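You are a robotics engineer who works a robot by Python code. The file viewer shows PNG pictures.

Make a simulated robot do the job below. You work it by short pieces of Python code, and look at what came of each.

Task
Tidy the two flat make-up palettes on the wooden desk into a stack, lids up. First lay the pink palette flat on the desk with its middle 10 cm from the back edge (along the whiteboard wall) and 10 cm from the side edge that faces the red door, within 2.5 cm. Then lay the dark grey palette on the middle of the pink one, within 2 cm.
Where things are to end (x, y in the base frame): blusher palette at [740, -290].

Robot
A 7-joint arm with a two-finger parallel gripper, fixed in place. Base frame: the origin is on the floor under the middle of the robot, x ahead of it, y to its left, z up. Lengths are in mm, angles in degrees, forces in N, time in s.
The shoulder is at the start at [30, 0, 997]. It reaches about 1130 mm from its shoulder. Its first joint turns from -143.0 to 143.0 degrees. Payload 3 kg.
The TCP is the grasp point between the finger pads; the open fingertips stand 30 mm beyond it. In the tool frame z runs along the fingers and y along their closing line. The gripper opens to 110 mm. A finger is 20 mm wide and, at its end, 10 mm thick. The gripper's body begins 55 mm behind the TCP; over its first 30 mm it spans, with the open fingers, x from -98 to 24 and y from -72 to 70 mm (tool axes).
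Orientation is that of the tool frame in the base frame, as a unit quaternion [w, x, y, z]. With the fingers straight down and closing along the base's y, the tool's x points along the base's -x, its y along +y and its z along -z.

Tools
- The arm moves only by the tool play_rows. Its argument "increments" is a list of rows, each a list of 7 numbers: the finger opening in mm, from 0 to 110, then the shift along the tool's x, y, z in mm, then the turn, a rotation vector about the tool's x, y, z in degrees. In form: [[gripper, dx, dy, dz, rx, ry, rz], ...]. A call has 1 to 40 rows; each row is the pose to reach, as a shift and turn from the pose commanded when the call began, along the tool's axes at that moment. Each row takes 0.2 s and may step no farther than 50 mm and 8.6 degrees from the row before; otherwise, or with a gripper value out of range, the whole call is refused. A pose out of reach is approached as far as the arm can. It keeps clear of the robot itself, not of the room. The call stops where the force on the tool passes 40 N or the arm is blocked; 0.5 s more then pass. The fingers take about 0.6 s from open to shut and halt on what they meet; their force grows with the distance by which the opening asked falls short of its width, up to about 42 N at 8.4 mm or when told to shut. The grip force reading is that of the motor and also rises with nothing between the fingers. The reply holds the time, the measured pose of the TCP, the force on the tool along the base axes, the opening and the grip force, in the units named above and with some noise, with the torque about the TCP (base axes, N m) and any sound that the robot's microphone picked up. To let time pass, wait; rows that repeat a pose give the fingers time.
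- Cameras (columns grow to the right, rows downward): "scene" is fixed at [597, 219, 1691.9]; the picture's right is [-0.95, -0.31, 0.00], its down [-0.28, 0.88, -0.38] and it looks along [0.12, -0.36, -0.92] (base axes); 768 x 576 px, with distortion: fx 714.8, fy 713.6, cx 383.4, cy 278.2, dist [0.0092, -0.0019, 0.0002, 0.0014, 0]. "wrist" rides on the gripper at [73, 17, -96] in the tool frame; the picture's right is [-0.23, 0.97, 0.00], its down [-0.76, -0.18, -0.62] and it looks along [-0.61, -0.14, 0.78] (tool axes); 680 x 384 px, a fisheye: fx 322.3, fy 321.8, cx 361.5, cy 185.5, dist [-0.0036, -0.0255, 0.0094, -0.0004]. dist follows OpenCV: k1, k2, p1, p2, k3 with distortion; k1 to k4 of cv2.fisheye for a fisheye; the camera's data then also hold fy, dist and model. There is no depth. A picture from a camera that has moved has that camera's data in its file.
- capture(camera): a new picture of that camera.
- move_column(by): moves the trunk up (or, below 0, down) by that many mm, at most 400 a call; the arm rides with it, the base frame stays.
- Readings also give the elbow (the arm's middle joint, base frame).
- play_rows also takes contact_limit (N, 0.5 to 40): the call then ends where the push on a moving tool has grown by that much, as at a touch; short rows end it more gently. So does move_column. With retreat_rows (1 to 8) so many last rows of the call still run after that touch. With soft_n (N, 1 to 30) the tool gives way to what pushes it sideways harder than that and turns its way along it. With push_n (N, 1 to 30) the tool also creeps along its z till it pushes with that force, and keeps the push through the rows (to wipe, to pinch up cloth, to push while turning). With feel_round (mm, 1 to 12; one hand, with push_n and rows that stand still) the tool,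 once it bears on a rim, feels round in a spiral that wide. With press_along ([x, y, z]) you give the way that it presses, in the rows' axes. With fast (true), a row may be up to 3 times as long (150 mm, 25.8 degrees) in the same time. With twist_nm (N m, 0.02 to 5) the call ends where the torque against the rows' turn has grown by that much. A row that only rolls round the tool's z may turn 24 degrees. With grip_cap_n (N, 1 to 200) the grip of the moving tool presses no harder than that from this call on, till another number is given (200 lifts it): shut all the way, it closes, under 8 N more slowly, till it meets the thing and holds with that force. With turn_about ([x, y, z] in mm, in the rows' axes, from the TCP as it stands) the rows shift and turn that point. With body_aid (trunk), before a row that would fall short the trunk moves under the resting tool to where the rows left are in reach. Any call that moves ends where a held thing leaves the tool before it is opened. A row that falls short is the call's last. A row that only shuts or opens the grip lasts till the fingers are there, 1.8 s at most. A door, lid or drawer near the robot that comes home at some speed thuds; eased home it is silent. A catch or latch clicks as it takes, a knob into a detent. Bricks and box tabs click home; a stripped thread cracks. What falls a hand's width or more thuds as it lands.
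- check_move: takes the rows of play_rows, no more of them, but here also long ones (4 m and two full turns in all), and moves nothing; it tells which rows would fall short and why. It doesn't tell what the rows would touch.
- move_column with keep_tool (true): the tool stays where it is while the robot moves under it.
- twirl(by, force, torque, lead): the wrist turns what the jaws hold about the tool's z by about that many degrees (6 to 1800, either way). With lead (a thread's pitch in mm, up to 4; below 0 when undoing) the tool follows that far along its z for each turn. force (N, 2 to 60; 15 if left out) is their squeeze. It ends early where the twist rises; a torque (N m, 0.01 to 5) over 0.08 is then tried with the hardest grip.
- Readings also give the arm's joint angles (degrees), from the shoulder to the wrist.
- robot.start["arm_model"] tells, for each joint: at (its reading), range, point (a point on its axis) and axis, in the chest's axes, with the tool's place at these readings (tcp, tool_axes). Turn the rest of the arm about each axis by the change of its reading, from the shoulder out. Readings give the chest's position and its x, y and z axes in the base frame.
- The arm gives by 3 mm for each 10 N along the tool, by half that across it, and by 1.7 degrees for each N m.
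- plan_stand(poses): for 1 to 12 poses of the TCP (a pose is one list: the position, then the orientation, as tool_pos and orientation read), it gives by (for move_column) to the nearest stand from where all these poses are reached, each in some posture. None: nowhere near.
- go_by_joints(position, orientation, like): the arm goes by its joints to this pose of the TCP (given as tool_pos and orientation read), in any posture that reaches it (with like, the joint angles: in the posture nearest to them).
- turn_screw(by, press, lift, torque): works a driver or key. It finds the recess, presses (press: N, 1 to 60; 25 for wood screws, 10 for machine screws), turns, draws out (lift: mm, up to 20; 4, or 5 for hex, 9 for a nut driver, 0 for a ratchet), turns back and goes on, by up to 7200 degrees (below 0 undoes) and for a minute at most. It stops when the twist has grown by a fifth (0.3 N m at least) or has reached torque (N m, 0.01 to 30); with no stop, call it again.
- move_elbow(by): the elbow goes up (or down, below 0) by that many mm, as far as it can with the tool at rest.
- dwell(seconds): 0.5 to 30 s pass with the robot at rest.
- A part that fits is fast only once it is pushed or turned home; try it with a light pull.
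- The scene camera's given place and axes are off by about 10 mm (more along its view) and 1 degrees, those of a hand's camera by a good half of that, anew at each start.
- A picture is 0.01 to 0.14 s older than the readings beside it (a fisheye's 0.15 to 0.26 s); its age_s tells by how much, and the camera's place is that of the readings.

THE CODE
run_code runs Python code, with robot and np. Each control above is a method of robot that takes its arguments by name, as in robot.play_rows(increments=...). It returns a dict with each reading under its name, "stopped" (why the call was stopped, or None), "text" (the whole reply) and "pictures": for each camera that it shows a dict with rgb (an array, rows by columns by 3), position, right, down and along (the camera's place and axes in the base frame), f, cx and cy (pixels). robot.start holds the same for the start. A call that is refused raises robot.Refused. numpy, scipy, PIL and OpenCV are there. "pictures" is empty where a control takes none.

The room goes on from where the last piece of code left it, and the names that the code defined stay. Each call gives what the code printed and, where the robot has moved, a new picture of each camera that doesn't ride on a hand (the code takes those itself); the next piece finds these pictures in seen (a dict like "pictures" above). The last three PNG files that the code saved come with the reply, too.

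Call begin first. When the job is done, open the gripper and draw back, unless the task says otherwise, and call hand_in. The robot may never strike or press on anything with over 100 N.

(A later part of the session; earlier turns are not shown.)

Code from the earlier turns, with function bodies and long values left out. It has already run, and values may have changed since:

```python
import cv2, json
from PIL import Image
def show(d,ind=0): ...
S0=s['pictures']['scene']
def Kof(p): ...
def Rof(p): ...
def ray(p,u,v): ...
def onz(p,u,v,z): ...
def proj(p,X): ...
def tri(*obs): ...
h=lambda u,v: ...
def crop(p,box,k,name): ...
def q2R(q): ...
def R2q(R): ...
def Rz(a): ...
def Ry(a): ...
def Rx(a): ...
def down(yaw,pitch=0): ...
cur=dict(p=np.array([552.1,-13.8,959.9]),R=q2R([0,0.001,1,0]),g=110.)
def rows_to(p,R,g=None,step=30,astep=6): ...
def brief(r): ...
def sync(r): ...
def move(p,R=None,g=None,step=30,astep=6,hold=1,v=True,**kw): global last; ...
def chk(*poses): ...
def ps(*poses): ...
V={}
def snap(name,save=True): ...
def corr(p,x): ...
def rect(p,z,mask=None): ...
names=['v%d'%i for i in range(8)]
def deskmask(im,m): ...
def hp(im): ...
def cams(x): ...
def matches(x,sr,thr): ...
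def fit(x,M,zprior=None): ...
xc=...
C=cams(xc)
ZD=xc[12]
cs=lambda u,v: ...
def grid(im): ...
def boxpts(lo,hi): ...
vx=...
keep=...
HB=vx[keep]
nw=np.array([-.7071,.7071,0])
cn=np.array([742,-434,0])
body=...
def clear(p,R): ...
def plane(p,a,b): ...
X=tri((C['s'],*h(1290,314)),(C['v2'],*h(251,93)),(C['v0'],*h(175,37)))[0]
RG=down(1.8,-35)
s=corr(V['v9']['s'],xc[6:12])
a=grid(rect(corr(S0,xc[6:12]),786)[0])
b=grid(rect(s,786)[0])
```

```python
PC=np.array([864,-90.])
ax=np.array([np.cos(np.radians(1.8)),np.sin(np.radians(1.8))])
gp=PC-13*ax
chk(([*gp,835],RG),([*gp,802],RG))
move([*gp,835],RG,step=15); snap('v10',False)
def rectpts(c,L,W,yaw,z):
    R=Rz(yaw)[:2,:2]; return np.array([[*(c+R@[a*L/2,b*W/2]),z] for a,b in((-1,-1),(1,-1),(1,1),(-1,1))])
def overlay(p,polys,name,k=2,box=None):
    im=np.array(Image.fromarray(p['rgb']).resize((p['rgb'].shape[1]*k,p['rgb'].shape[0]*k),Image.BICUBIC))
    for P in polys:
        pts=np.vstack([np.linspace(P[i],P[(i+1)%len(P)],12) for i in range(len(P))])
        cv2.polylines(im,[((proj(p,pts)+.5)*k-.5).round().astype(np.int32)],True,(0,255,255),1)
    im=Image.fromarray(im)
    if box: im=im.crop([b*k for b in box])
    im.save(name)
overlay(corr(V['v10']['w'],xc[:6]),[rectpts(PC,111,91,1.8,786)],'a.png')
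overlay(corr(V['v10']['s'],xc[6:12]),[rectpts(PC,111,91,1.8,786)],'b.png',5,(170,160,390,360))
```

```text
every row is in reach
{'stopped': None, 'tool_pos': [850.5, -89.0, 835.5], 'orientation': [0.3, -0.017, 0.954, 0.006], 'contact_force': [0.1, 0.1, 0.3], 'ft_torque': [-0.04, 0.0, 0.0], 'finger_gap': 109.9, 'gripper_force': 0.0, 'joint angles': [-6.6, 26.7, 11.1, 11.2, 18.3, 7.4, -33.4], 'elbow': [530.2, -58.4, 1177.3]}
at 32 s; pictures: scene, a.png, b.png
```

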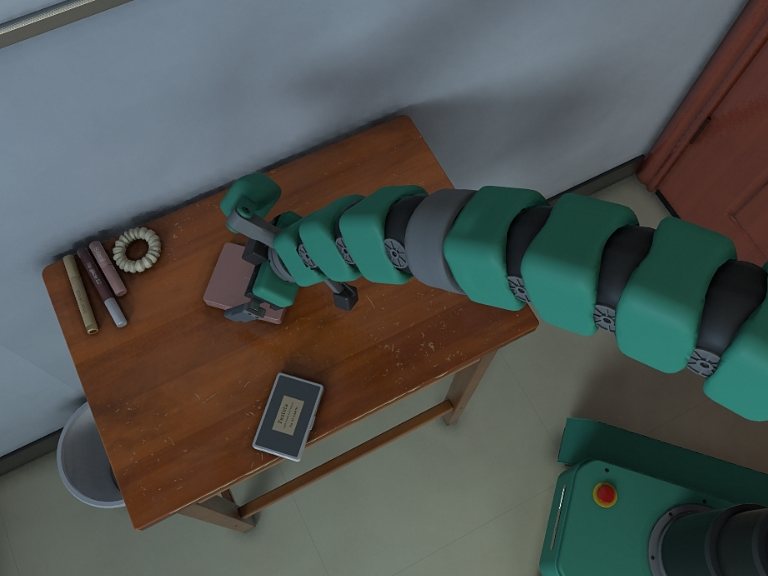

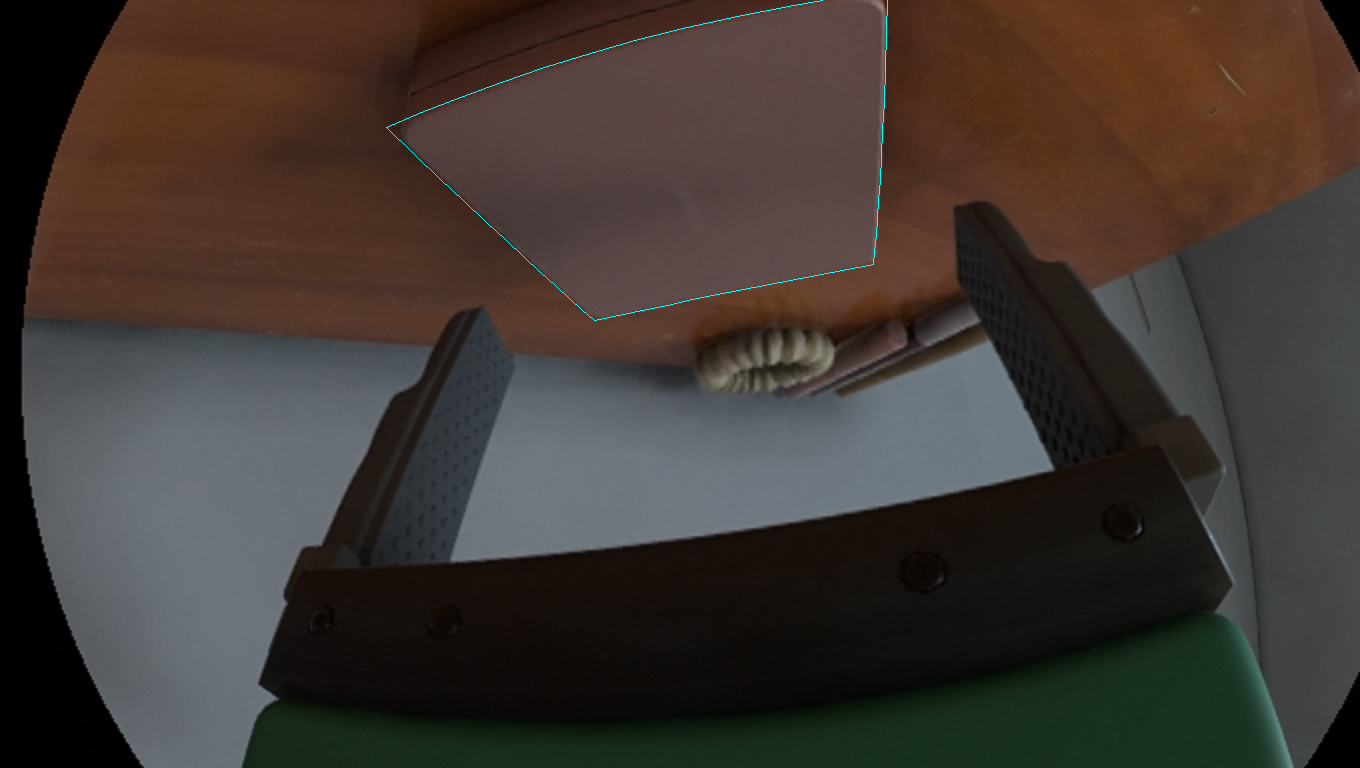

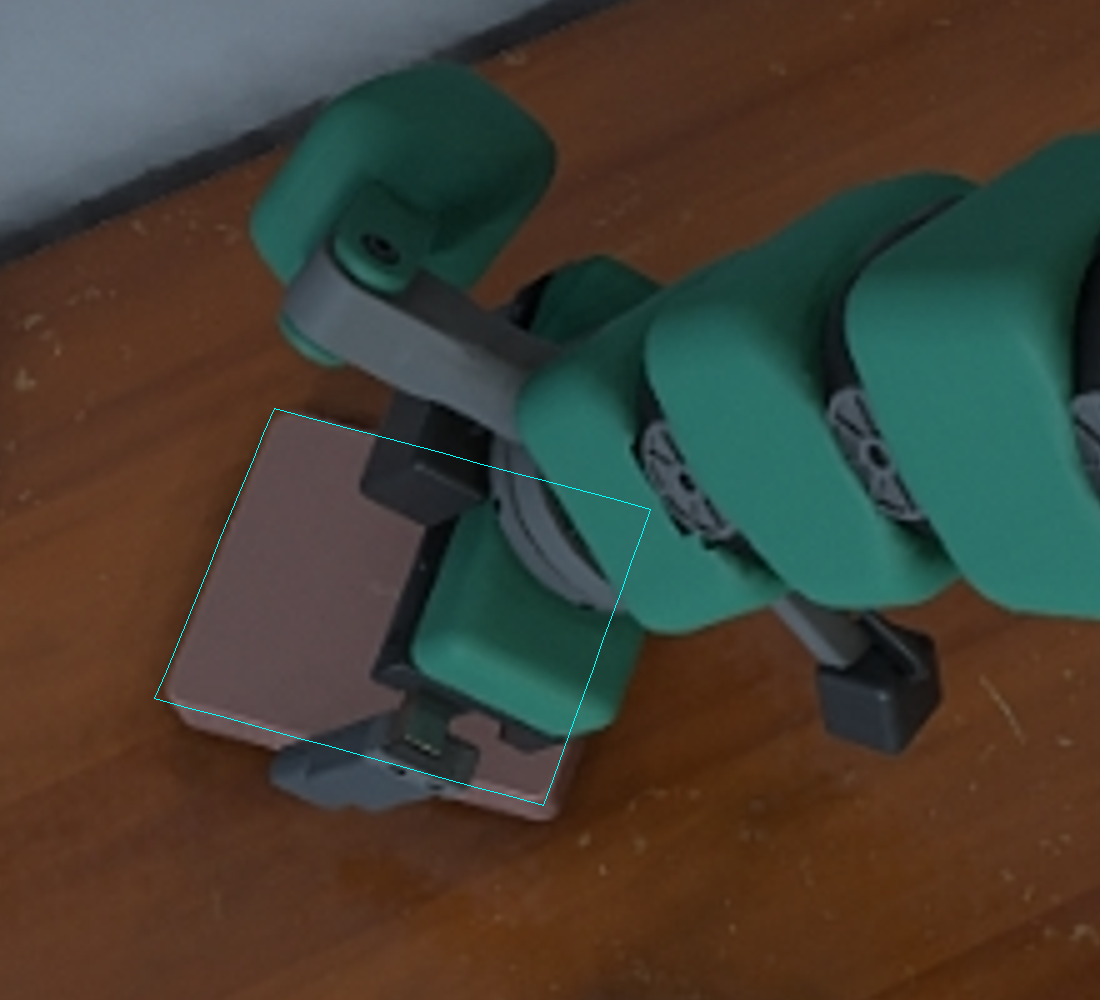

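```python
r=move([gp[0],gp[1]-0.5,801.5],RG,step=4,hold=1,contact_limit=4)
snap('v11',False)
overlay(corr(V['v11']['w'],xc[:6]),[rectpts(PC,111,91,1.8,786)],'a.png')
```

```text
{'stopped': None, 'tool_pos': [850.9, -90.4, 801.1], 'orientation': [0.3, -0.018, 0.954, 0.006], 'contact_force': [-0.4, 0.5, 0.6], 'ft_torque': [0.0, -0.02, 0.0], 'finger_gap': 109.9, 'gripper_force': 0.1, 'joint angles': [-5.5, 28.0, 10.1, 10.6, 22.9, 6.9, -36.6], 'elbow': [532.3, -60.8, 1145.6]}
at 35 s; pictures: scene, a.png
```

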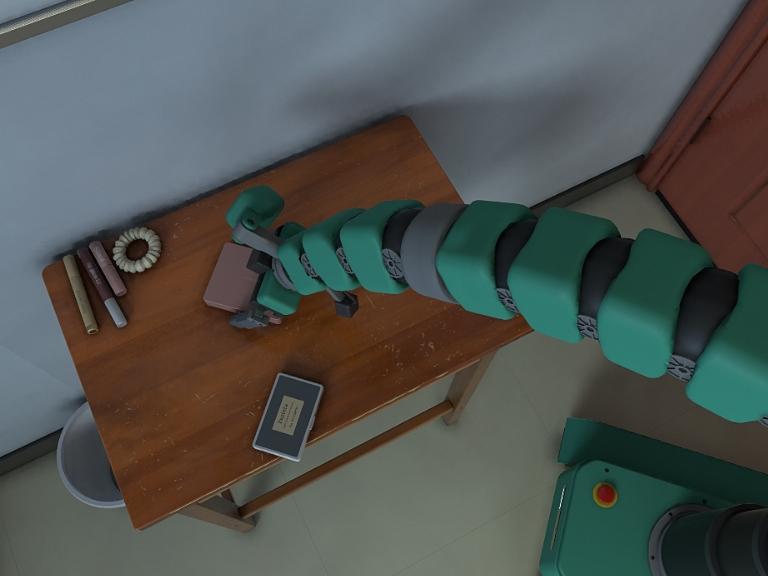

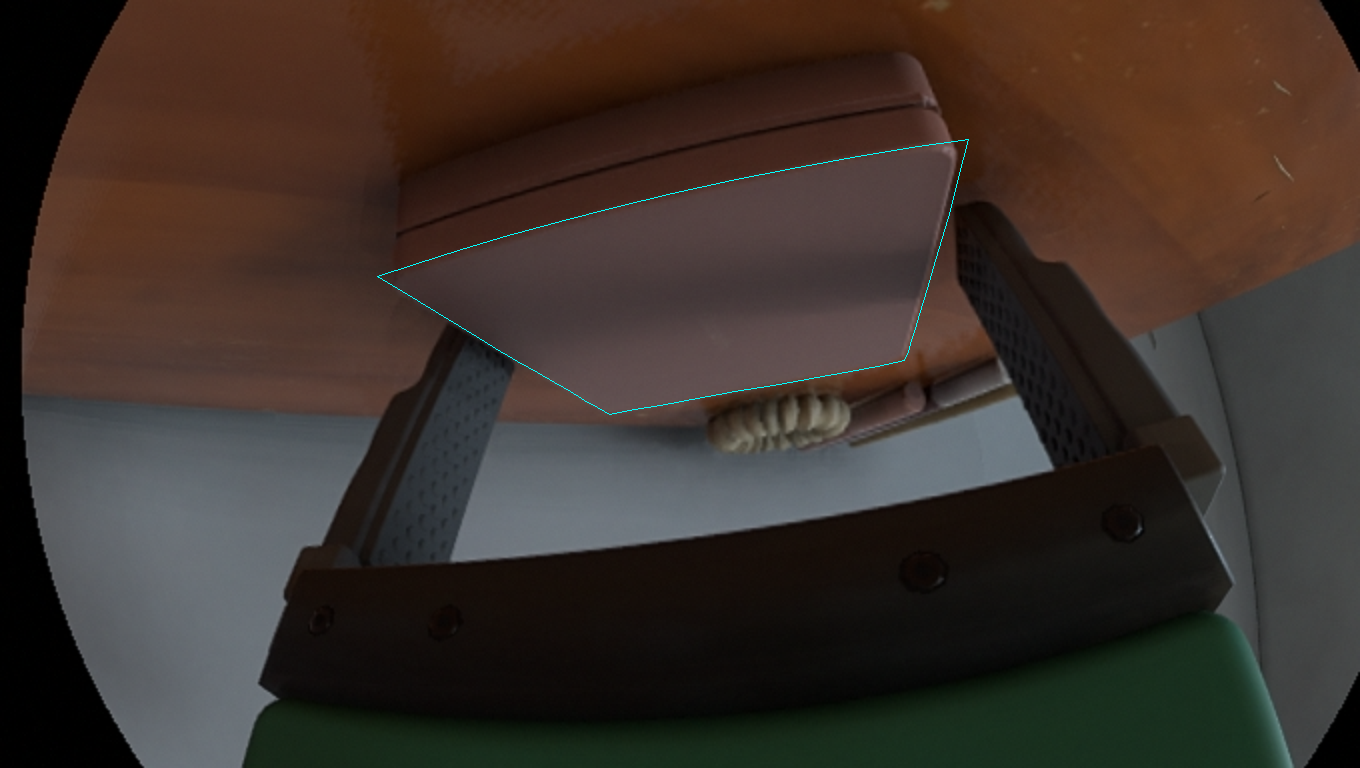

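```python
r=robot.play_rows(increments=[[70,0,0,0,0,0,0]]*4,grip_cap_n=22); cur['g']=70; last=r; brief(r)
r=robot.dwell(seconds=0.6); print(r['mean force'] if 'mean force' in r else r['text'])
GRP=dict(p=np.array(r['tool_pos']),R=q2R(r['orientation'])); snap('v12')
if 85<r['finger_gap']<95:
    move(cur['p']+[0,0,35],RG,step=7)
    r=robot.dwell(seconds=0.8); print(r['text']); snap('v13')
```

```text
{'stopped': None, 'tool_pos': [852.2, -90.9, 800.6], 'orientation': [0.3, -0.017, 0.954, 0.006], 'contact_force': [0.3, 0.2, 0.9], 'ft_torque': [-0.01, -0.07, 0.03], 'finger_gap': 93.6, 'gripper_force': 20.8, 'joint angles': [-5.7, 28.1, 10.2, 10.5, 22.5, 7.1, -36.0], 'elbow': [534.9, -60.4, 1148.0]}
[-0.08, 0.04, 0.73]
{'stopped': None, 'tool_pos': [850.3, -90.4, 835.8], 'orientation': [0.299, -0.018, 0.954, 0.007], 'contact_force': [0.2, 0.2, -0.6], 'ft_torque': [0.01, 0.02, -0.02], 'finger_gap': 93.6, 'gripper_force': 20.7, 'joint angles': [-6.4, 26.7, 11.0, 11.1, 17.8, 7.6, -32.9], 'elbow': [530.5, -57.9, 1177.1]}
time: 39.9
tool_pos: [850.4, -90.5, 835.3]
orientation: [0.299, -0.017, 0.954, 0.006]
contact_force: [-0.3, 0.3, -0.2]
mean force: [0.12, -0.38, -0.93]
ft_torque: [-0.01, -0.02, 0.0]
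finger_gap: 93.6
gripper_force: 21.3
joint angles: [-6.4, 26.7, 11.0, 11.1, 17.8, 7.6, -32.9]
elbow: [530.5, -57.9, 1177.1]
trunk travel left (down, up): [-375.0, 115.0]
chest position: [1.8, 0.8, 1079.9]
chest axes: [[1.0, 0.0, -0.0009], [0.0, 1.0, 0.0], [0.0009, 0.0, 1.0]]
at 40 s; pictures: scene, v12.png, v13.png
```

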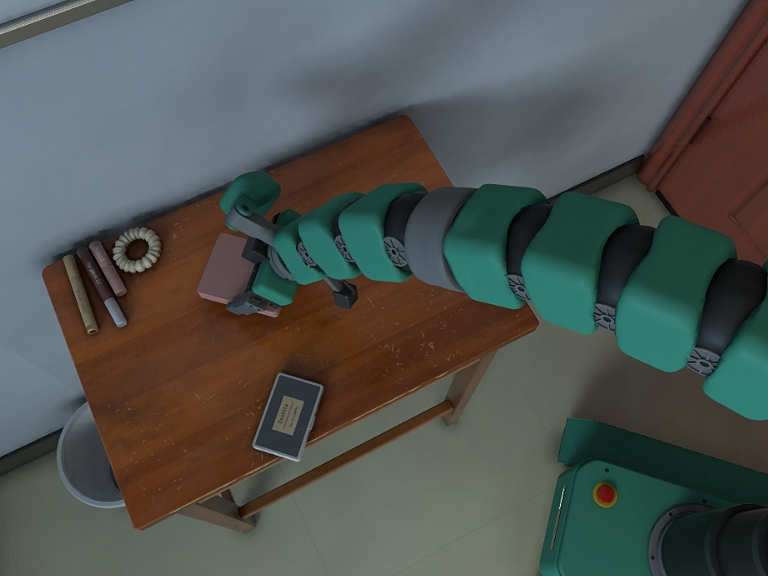

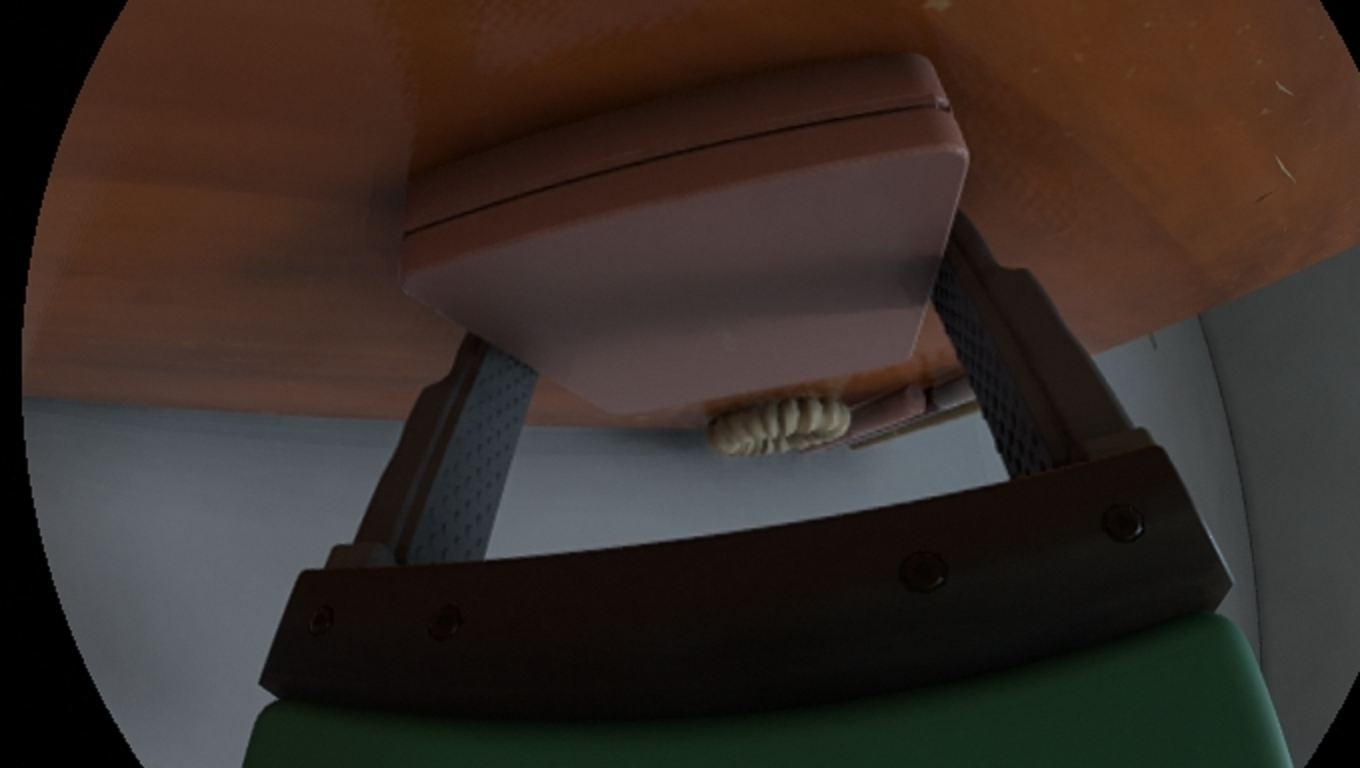

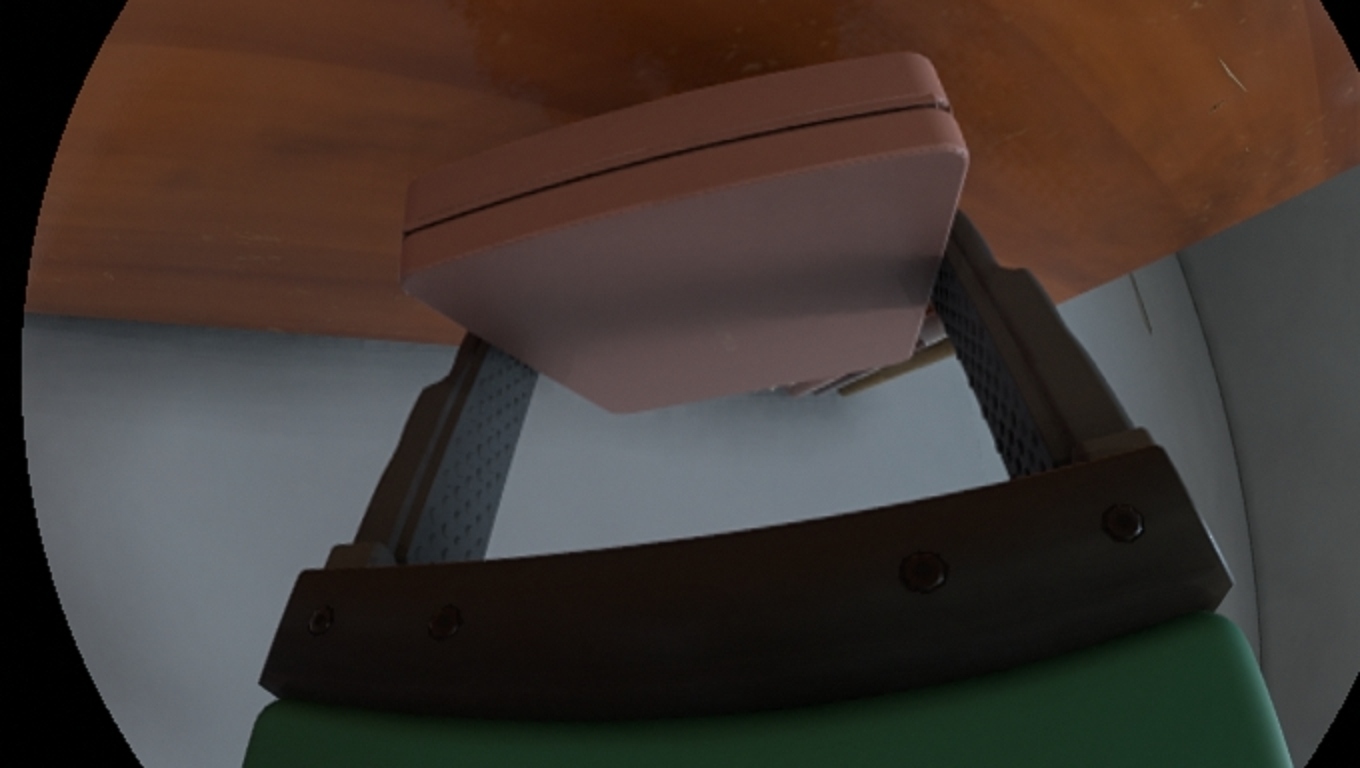

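```python
T=np.array([741,-291.])
def u(y): return np.array([np.cos(np.radians(y)),np.sin(np.radians(y))])
for yaw in (45,0,-45):
    p=[*(T-12.5*u(yaw)),801]; print('pink',yaw,clear(p,down(yaw,-35)),end=' ');chk(([790,-160,840],down(yaw/2,-35)),([p[0],p[1],840],down(yaw,-35)),(p,down(yaw,-35)))
for lean in (20,25,30):
    p=[*(T-8*u(-45)),821]; print('grey place',lean,clear(p,down(-45,-lean)),end=' ');chk(([p[0],p[1],860],down(-45,-lean)),(p,down(-45,-lean)))
    for yaw in (-89,91):
        p=[*(np.array([751,69])-8*u(yaw)),801]; print('  pick',yaw,end=' ');chk(([700,0,860],down(yaw/2,-lean)),([p[0],p[1],850],down(yaw,-lean)),(p,down(yaw,-lean)))
```

```text
pink 45 (np.float64(22.8), array([-73., -79., -86.]), np.float64(4.6)) every row is in reach
pink 0 (np.float64(36.4), array([-82., -70., -56.]), np.float64(4.6)) every row is in reach
pink -45 (np.float64(70.4), array([-97., -37., -62.]), np.float64(4.6)) every row is in reach
grey place 20 (np.float64(39.9), array([-97., -37., -62.]), np.float64(23.3)) every row is in reach
  pick -89 every row is in reach
  pick 91 every row is in reach
grey place 25 (np.float64(48.1), array([-97., -37., -62.]), np.float64(23.5)) every row is in reach
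  pick -89 every row is in reach
  pick 91 every row is in reach
grey place 30 (np.float64(56.8), array([-97., -37., -62.]), np.float64(23.9)) every row is in reach
  pick -89 every row is in reach
  pick 91 every row is in reach
at 40 s; pictures: scene
```

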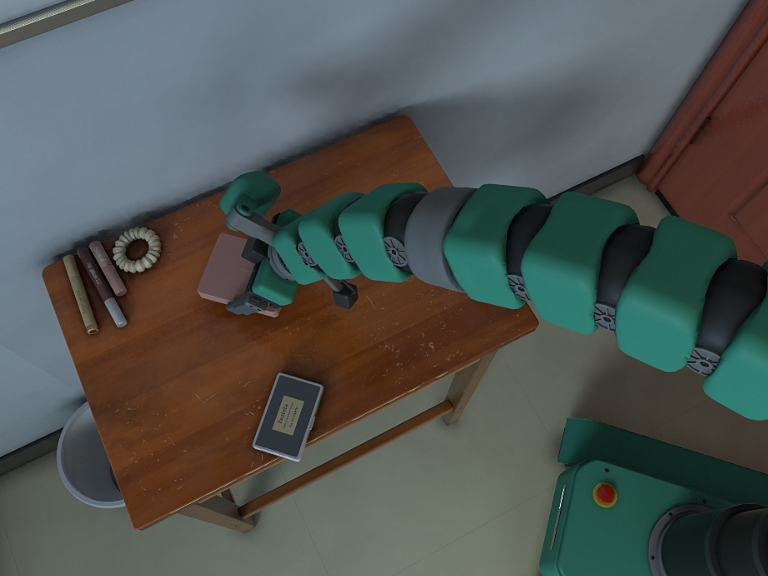

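```python
RP=down(-45,-35); pp=T-12.5*u(-45)
move([780,-165,840],down(-22,-35),step=15,astep=4)
move([*pp,835],RP,step=15,astep=4)
snap('v14',False)
dz=last['tool_pos'][2]-800.6
overlay(corr(V['v14']['w'],xc[:6]),[rectpts(T,111,93,-45,786+dz)],'a.png')
overlay(corr(V['v14']['s'],xc[6:12]),[rectpts(T,111,93,-45,786+dz)],'b.png',5,(300,80,520,280))
```

```text
{'stopped': None, 'tool_pos': [780.6, -165.2, 840.1], 'orientation': [0.295, 0.178, 0.937, -0.056], 'contact_force': [0.1, -0.3, -2.3], 'ft_torque': [0.01, 0.03, 0.0], 'finger_gap': 93.6, 'gripper_force': 21.1, 'joint angles': [-31.8, 25.0, 31.3, 10.9, -18.5, 6.4, 3.0], 'elbow': [478.2, -49.2, 1183.6]}
{'stopped': None, 'tool_pos': [732.2, -280.3, 834.7], 'orientation': [0.276, 0.362, 0.883, -0.115], 'contact_force': [0.2, -0.4, -1.8], 'ft_torque': [0.02, 0.05, -0.02], 'finger_gap': 93.6, 'gripper_force': 20.5, 'joint angles': [-27.0, 25.5, 31.9, 10.3, -39.1, 8.0, 36.5], 'elbow': [472.5, -90.2, 1175.6]}
at 45 s; pictures: scene, a.png, b.png
```

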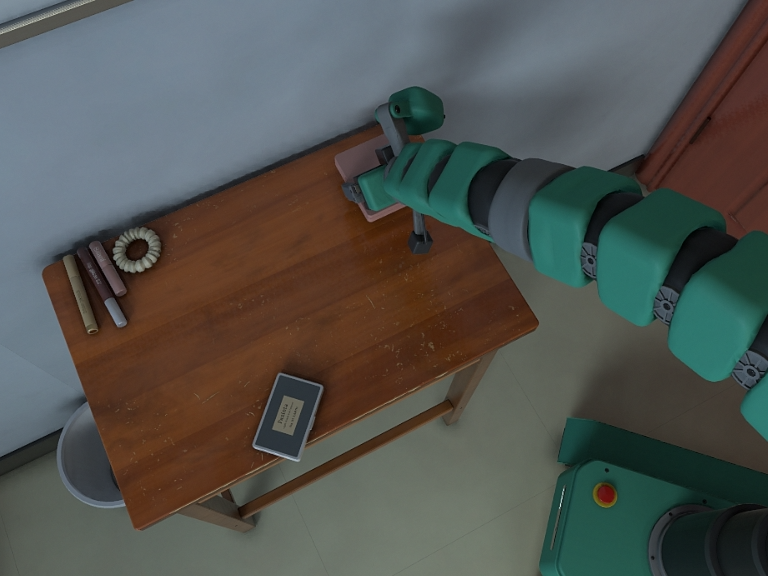

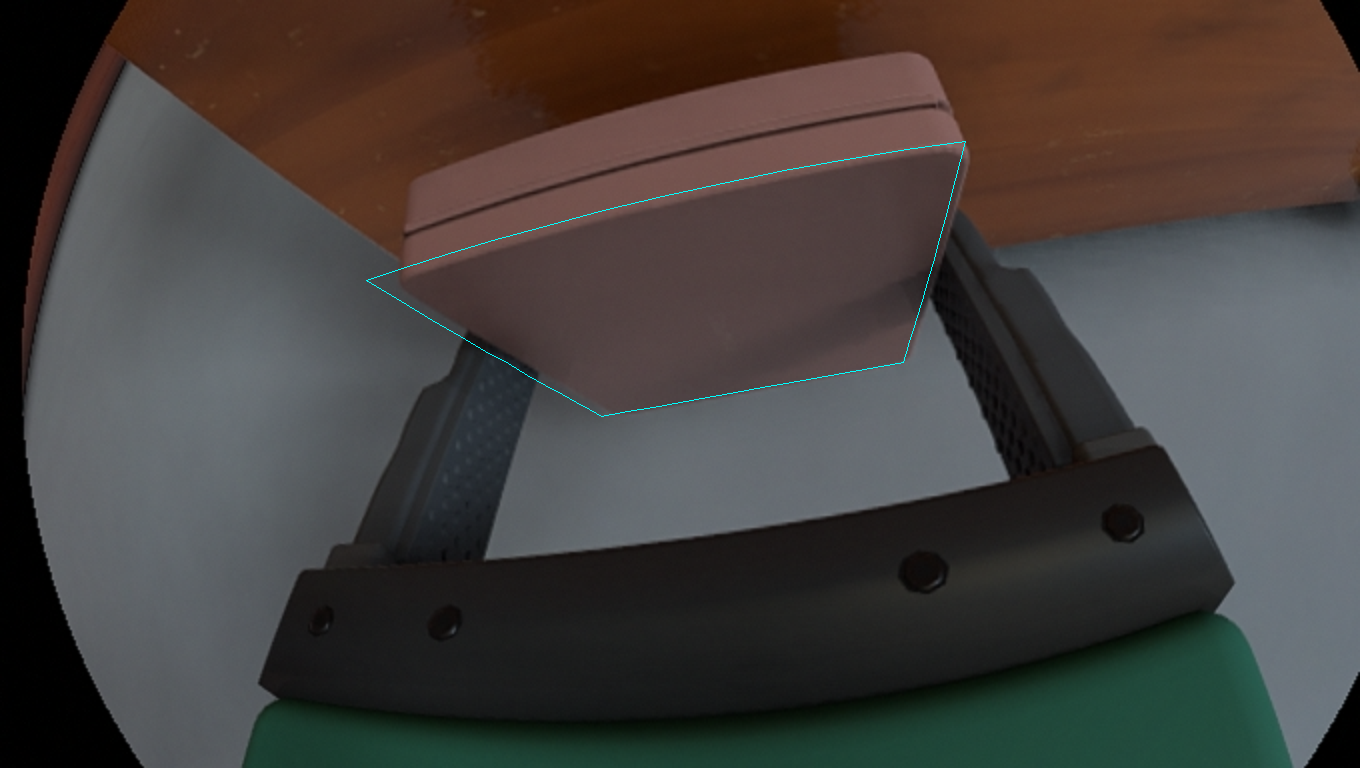

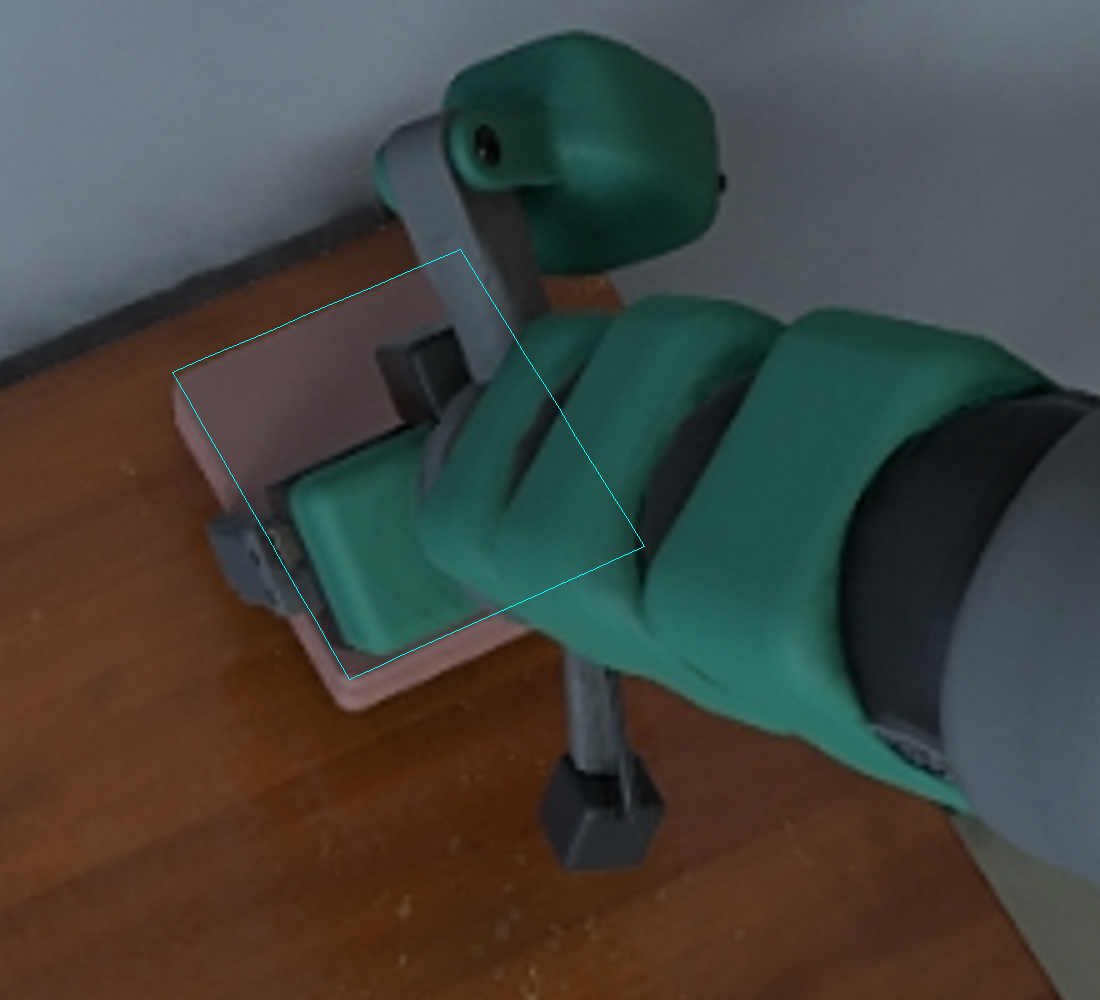

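```python
pp2=pp+[-0.5,-1]
move([*pp2,808],RP,step=7)
r=move([*pp2,796],RP,step=1,hold=0,contact_limit=3)
r=robot.dwell(seconds=0.6);print(r['text'])
```

```text
{'stopped': None, 'tool_pos': [731.7, -282.7, 808.1], 'orientation': [0.276, 0.362, 0.883, -0.115], 'contact_force': [-0.1, 0.1, -0.5], 'ft_torque': [-0.02, 0.04, -0.01], 'finger_gap': 93.6, 'gripper_force': 20.6, 'joint angles': [-24.7, 26.7, 30.3, 10.6, -36.6, 7.0, 37.2], 'elbow': [478.1, -94.0, 1156.9]}
!! time: 49.0
tool_pos: [732.6, -282.7, 800.3]
orientation: [0.277, 0.362, 0.883, -0.113]
contact_force: [0.3, 1.0, 2.2]
ft_torque: [0.09, -0.09, 0.07]
finger_gap: 93.6
gripper_force: 21.2
joint angles: [-23.9, 27.0, 29.7, 10.7, -35.8, 6.7, 37.4]
elbow: [480.4, -97.3, 1153.9]
joints allow a turn about the tool's z of: [160.0, -260.0]
trunk travel left (down, up): [-372.0, 118.0]
chest position: [0.9, -0.3, 1077.3]
chest axes: [[1.0, 0.0, -0.0006], [0.0, 1.0, 0.0], [0.0006, 0.0, 1.0]]
stopped in row 10: the force on the tool changed by as much as was asked; the commanded pose now lies on the row's line, as far along as the tool got
time: 49.6
tool_pos: [732.6, -282.7, 800.3]
orientation: [0.277, 0.362, 0.883, -0.113]
contact_force: [1.2, -1.3, 2.2]
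mean force: [0.38, 0.03, 2.57]
ft_torque: [0.13, -0.06, -0.02]
finger_gap: 93.6
gripper_force: 20.4
joint angles: [-23.9, 27.0, 29.7, 10.7, -35.9, 6.7, 37.4]
elbow: [480.4, -97.3, 1153.9]
trunk travel left (down, up): [-372.0, 118.0]
chest position: [0.9, -0.3, 1077.3]
chest axes: [[1.0, 0.0, -0.0006], [0.0, 1.0, 0.0], [0.0006, 0.0, 1.0]]
at 50 s; pictures: scene
```

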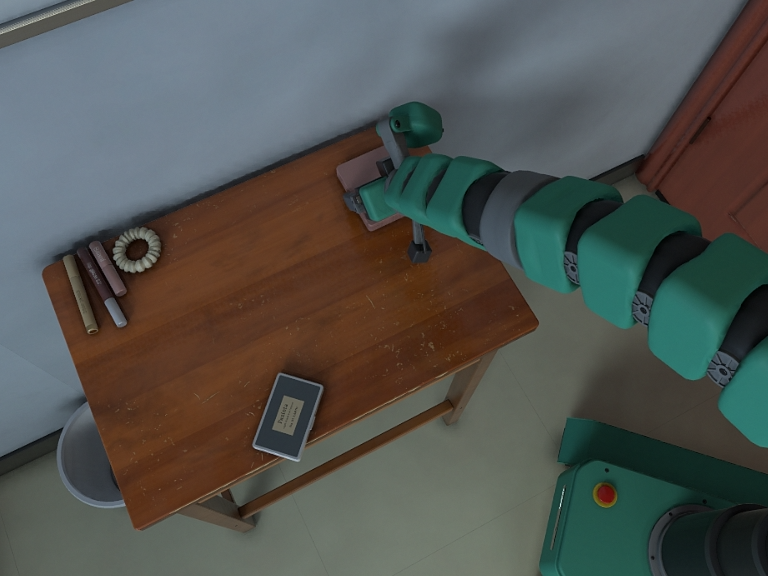

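```python
r=robot.play_rows(increments=[[110,0,0,0,0,0,0]]*4); cur['g']=110; last=r; brief(r)
assert r['finger_gap']>107
move(cur['p']+[0,0,40],RP,step=8)
move([690,-220,890],down(-45,-15),step=20); snap('v15',False)
overlay(corr(V['v15']['w'],xc[:6]),[rectpts(T,111,93,-45,786)],'a.png')
move([700,-20,890],down(-60,-15),step=30); snap('v16',False)
GC=np.array([751,69.])
overlay(corr(V['v16']['s'],xc[6:12]),[rectpts(T,111,93,-45,786),rectpts(GC,102,62,91.2,780)],'b.png',3,(200,80,560,480))
```

```text
{'stopped': None, 'tool_pos': [732.1, -282.4, 801.1], 'orientation': [0.278, 0.361, 0.883, -0.114], 'contact_force': [-0.1, 1.0, 0.3], 'ft_torque': [-0.02, -0.03, -0.01], 'finger_gap': 109.4, 'gripper_force': 0.1, 'joint angles': [-23.8, 27.0, 29.7, 10.7, -35.8, 6.7, 37.4], 'elbow': [479.4, -96.2, 1150.2]}
{'stopped': None, 'tool_pos': [730.6, -283.3, 839.7], 'orientation': [0.279, 0.366, 0.88, -0.117], 'contact_force': [0.9, 0.2, -0.2], 'ft_torque': [-0.01, 0.04, 0.01], 'finger_gap': 109.4, 'gripper_force': 0.1, 'joint angles': [-26.3, 25.1, 31.8, 10.6, -42.7, 7.9, 39.6], 'elbow': [469.2, -95.1, 1180.4]}
{'stopped': None, 'tool_pos': [689.8, -219.3, 890.6], 'orientation': [0.124, 0.379, 0.916, -0.052], 'contact_force': [0.0, 0.1, -0.7], 'ft_torque': [0.0, -0.02, 0.02], 'finger_gap': 109.4, 'gripper_force': 0.0, 'joint angles': [-15.8, 20.2, 25.0, 13.4, -36.4, 15.2, 35.2], 'elbow': [462.4, -115.3, 1265.2]}
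{'stopped': None, 'tool_pos': [700.8, -18.7, 890.4], 'orientation': [0.114, 0.498, 0.857, -0.066], 'contact_force': [0.5, -0.3, 1.1], 'ft_torque': [0.04, 0.01, 0.01], 'finger_gap': 109.4, 'gripper_force': 0.1, 'joint angles': [-32.9, 20.3, 23.3, 13.6, -41.3, 17.7, 73.2], 'elbow': [481.4, 35.5, 1268.6]}
at 57 s; pictures: scene, a.png, b.png
```

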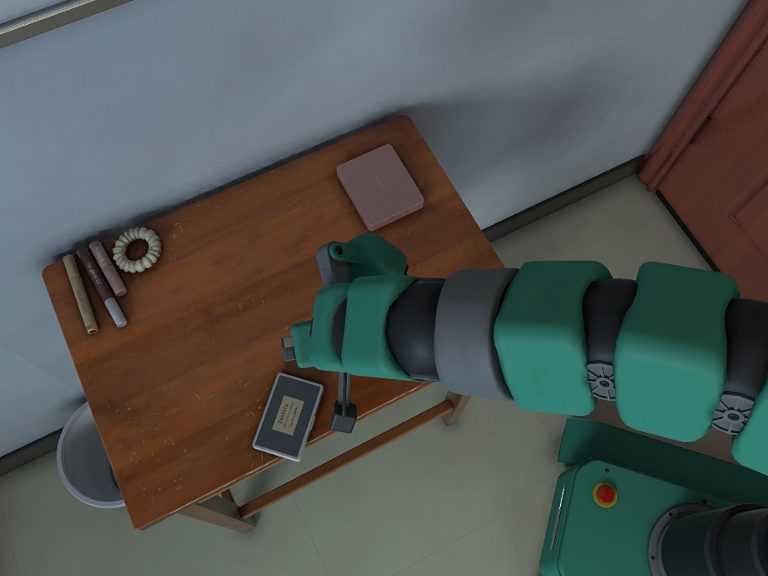

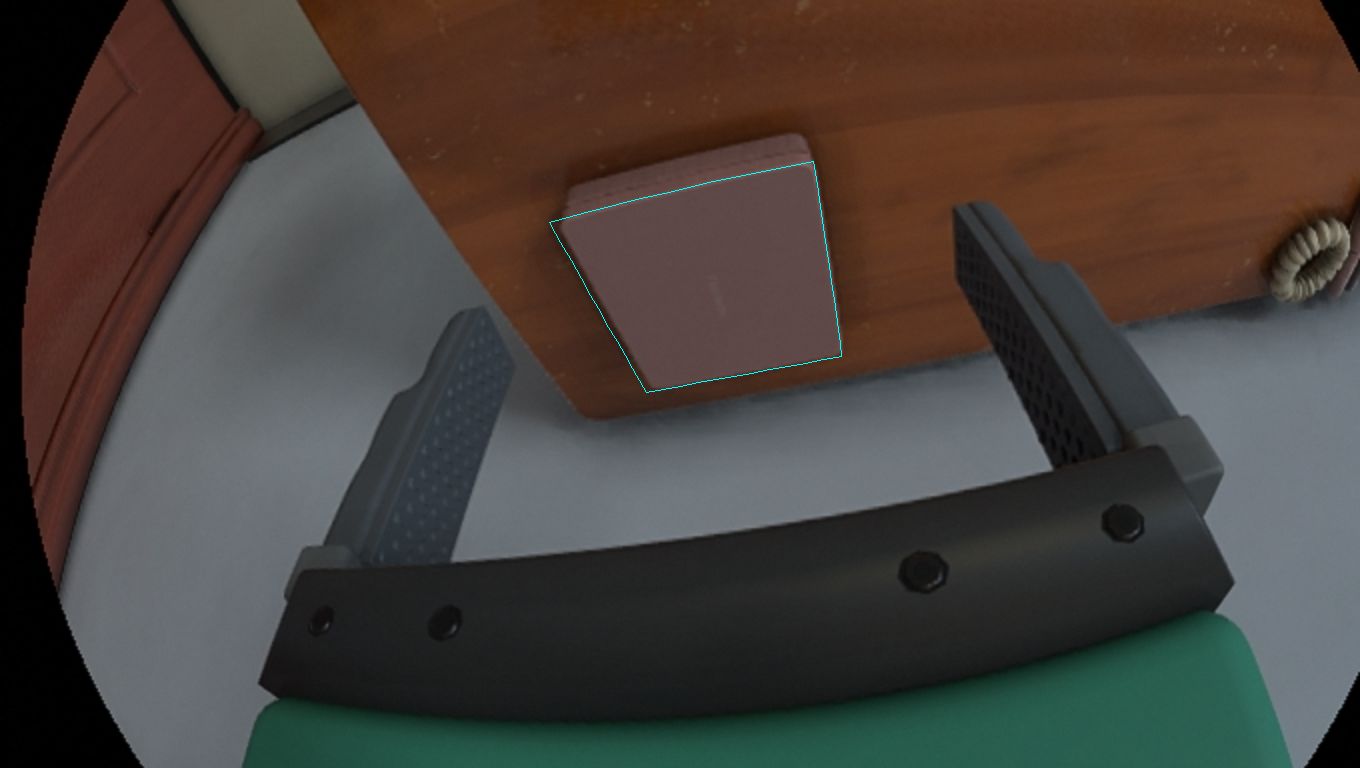

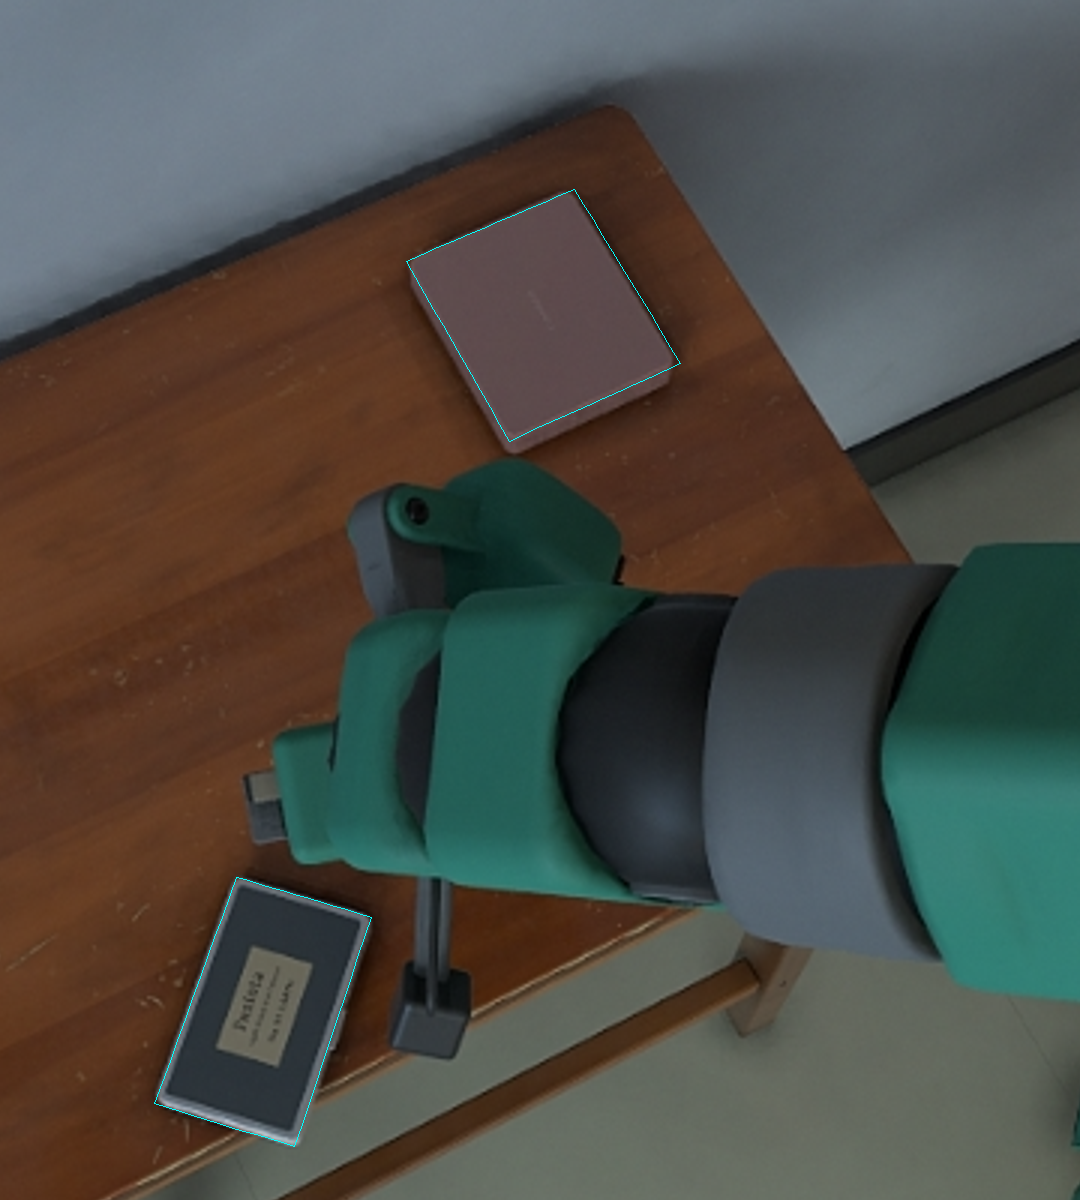

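```python
RY=down(-88.8,-25); gg=GC-32*u(-88.8)
chk(([*gg,850],RY),([*gg,800],RY))
move([*gg,860],RY,g=90,step=20,astep=5)
move([*gg,830],RY,step=10); snap('v17',False)
overlay(corr(V['v17']['w'],xc[:6]),[rectpts(GC,102,62,91.2,780)],'a.png')
```

```text
every row is in reach
{'stopped': None, 'tool_pos': [749.8, 102.1, 859.0], 'orientation': [0.155, 0.685, 0.695, -0.155], 'contact_force': [-0.2, 1.4, -0.3], 'ft_torque': [-0.01, 0.01, 0.0], 'finger_gap': 90.4, 'gripper_force': 0.1, 'joint angles': [-37.8, 32.9, 13.9, -1.8, -21.0, 31.2, 98.7], 'elbow': [517.4, 185.5, 1131.4]}
{'stopped': None, 'tool_pos': [751.7, 100.1, 829.2], 'orientation': [0.155, 0.685, 0.695, -0.155], 'contact_force': [1.1, -0.5, 0.3], 'ft_torque': [0.0, 0.01, 0.02], 'finger_gap': 90.4, 'gripper_force': 0.1, 'joint angles': [-33.9, 33.9, 11.3, -1.3, -20.4, 29.8, 101.8], 'elbow': [524.2, 178.9, 1118.2]}
at 61 s; pictures: scene, a.png
```

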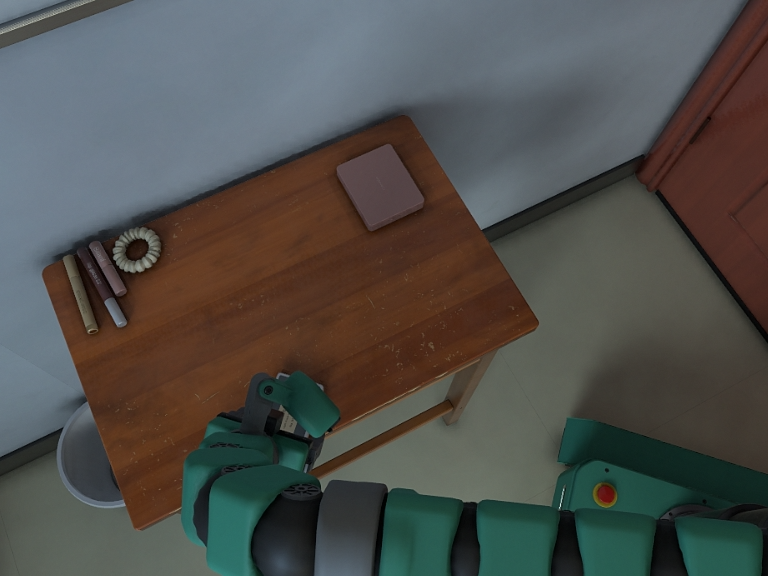

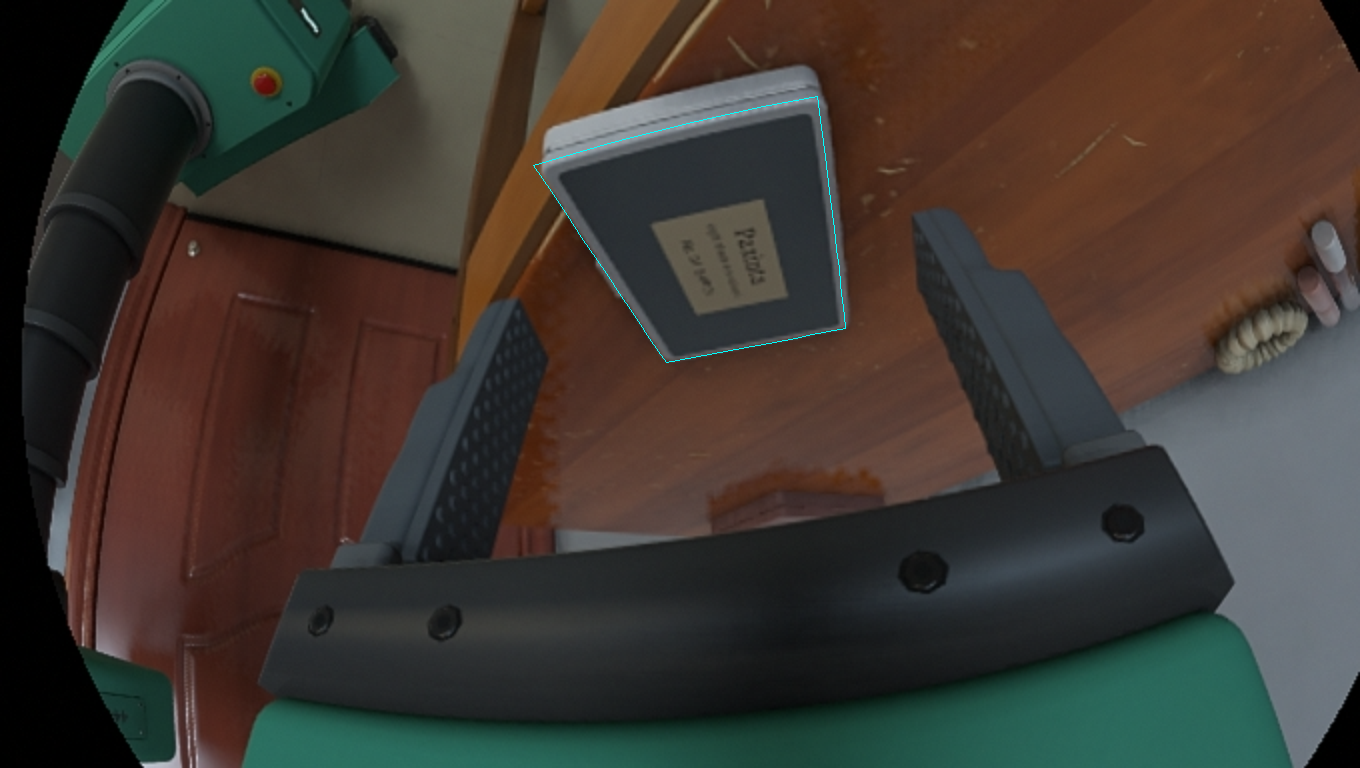

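```python
move([*gg,808],RY,step=6,contact_limit=4)
r=move([*gg,798],RY,step=1,hold=1,contact_limit=2.5)
zt=r['tool_pos'][2]
move([*gg,zt+1.3],RY); snap('v18',False)
overlay(corr(V['v18']['w'],xc[:6]),[rectpts(GC,102,62,91.2,780)],'a.png')
```

```text
{'stopped': None, 'tool_pos': [750.7, 100.6, 808.3], 'orientation': [0.155, 0.685, 0.695, -0.155], 'contact_force': [0.6, -0.6, 0.1], 'ft_torque': [0.0, 0.0, 0.01], 'finger_gap': 90.4, 'gripper_force': 0.0, 'joint angles': [-32.9, 35.1, 10.6, -2.2, -19.3, 29.9, 102.2], 'elbow': [522.0, 178.5, 1096.9]}
!! time: 64.1
tool_pos: [750.5, 101.6, 800.6]
orientation: [0.157, 0.684, 0.695, -0.153]
contact_force: [-0.2, -1.0, 2.3]
ft_torque: [0.03, -0.09, 0.01]
finger_gap: 90.4
gripper_force: 0.1
joint angles: [-26.7, 33.2, 6.4, 0.5, -22.6, 28.4, 106.4]
elbow: [530.4, 170.0, 1108.2]
joints allow a turn about the tool's z of: [70.0, -280.0]
trunk travel left (down, up): [-390.0, 100.0]
chest position: [1.2, 0.1, 1096.1]
chest axes: [[1.0, 0.0, -0.0007], [0.0, 1.0, 0.0], [0.0007, 0.0, 1.0]]
stopped in row 8: the force on the tool changed by as much as was asked; the commanded pose now lies on the row's line, as far along as the tool got
{'stopped': None, 'tool_pos': [749.6, 100.4, 802.8], 'orientation': [0.153, 0.682, 0.699, -0.151], 'contact_force': [0.8, 0.1, -0.2], 'ft_torque': [-0.03, 0.02, -0.04], 'finger_gap': 90.4, 'gripper_force': 0.1, 'joint angles': [-26.7, 32.9, 6.5, 1.0, -22.4, 28.0, 105.9], 'elbow': [527.9, 172.9, 1116.0]}
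at 65 s; pictures: scene, a.png
```

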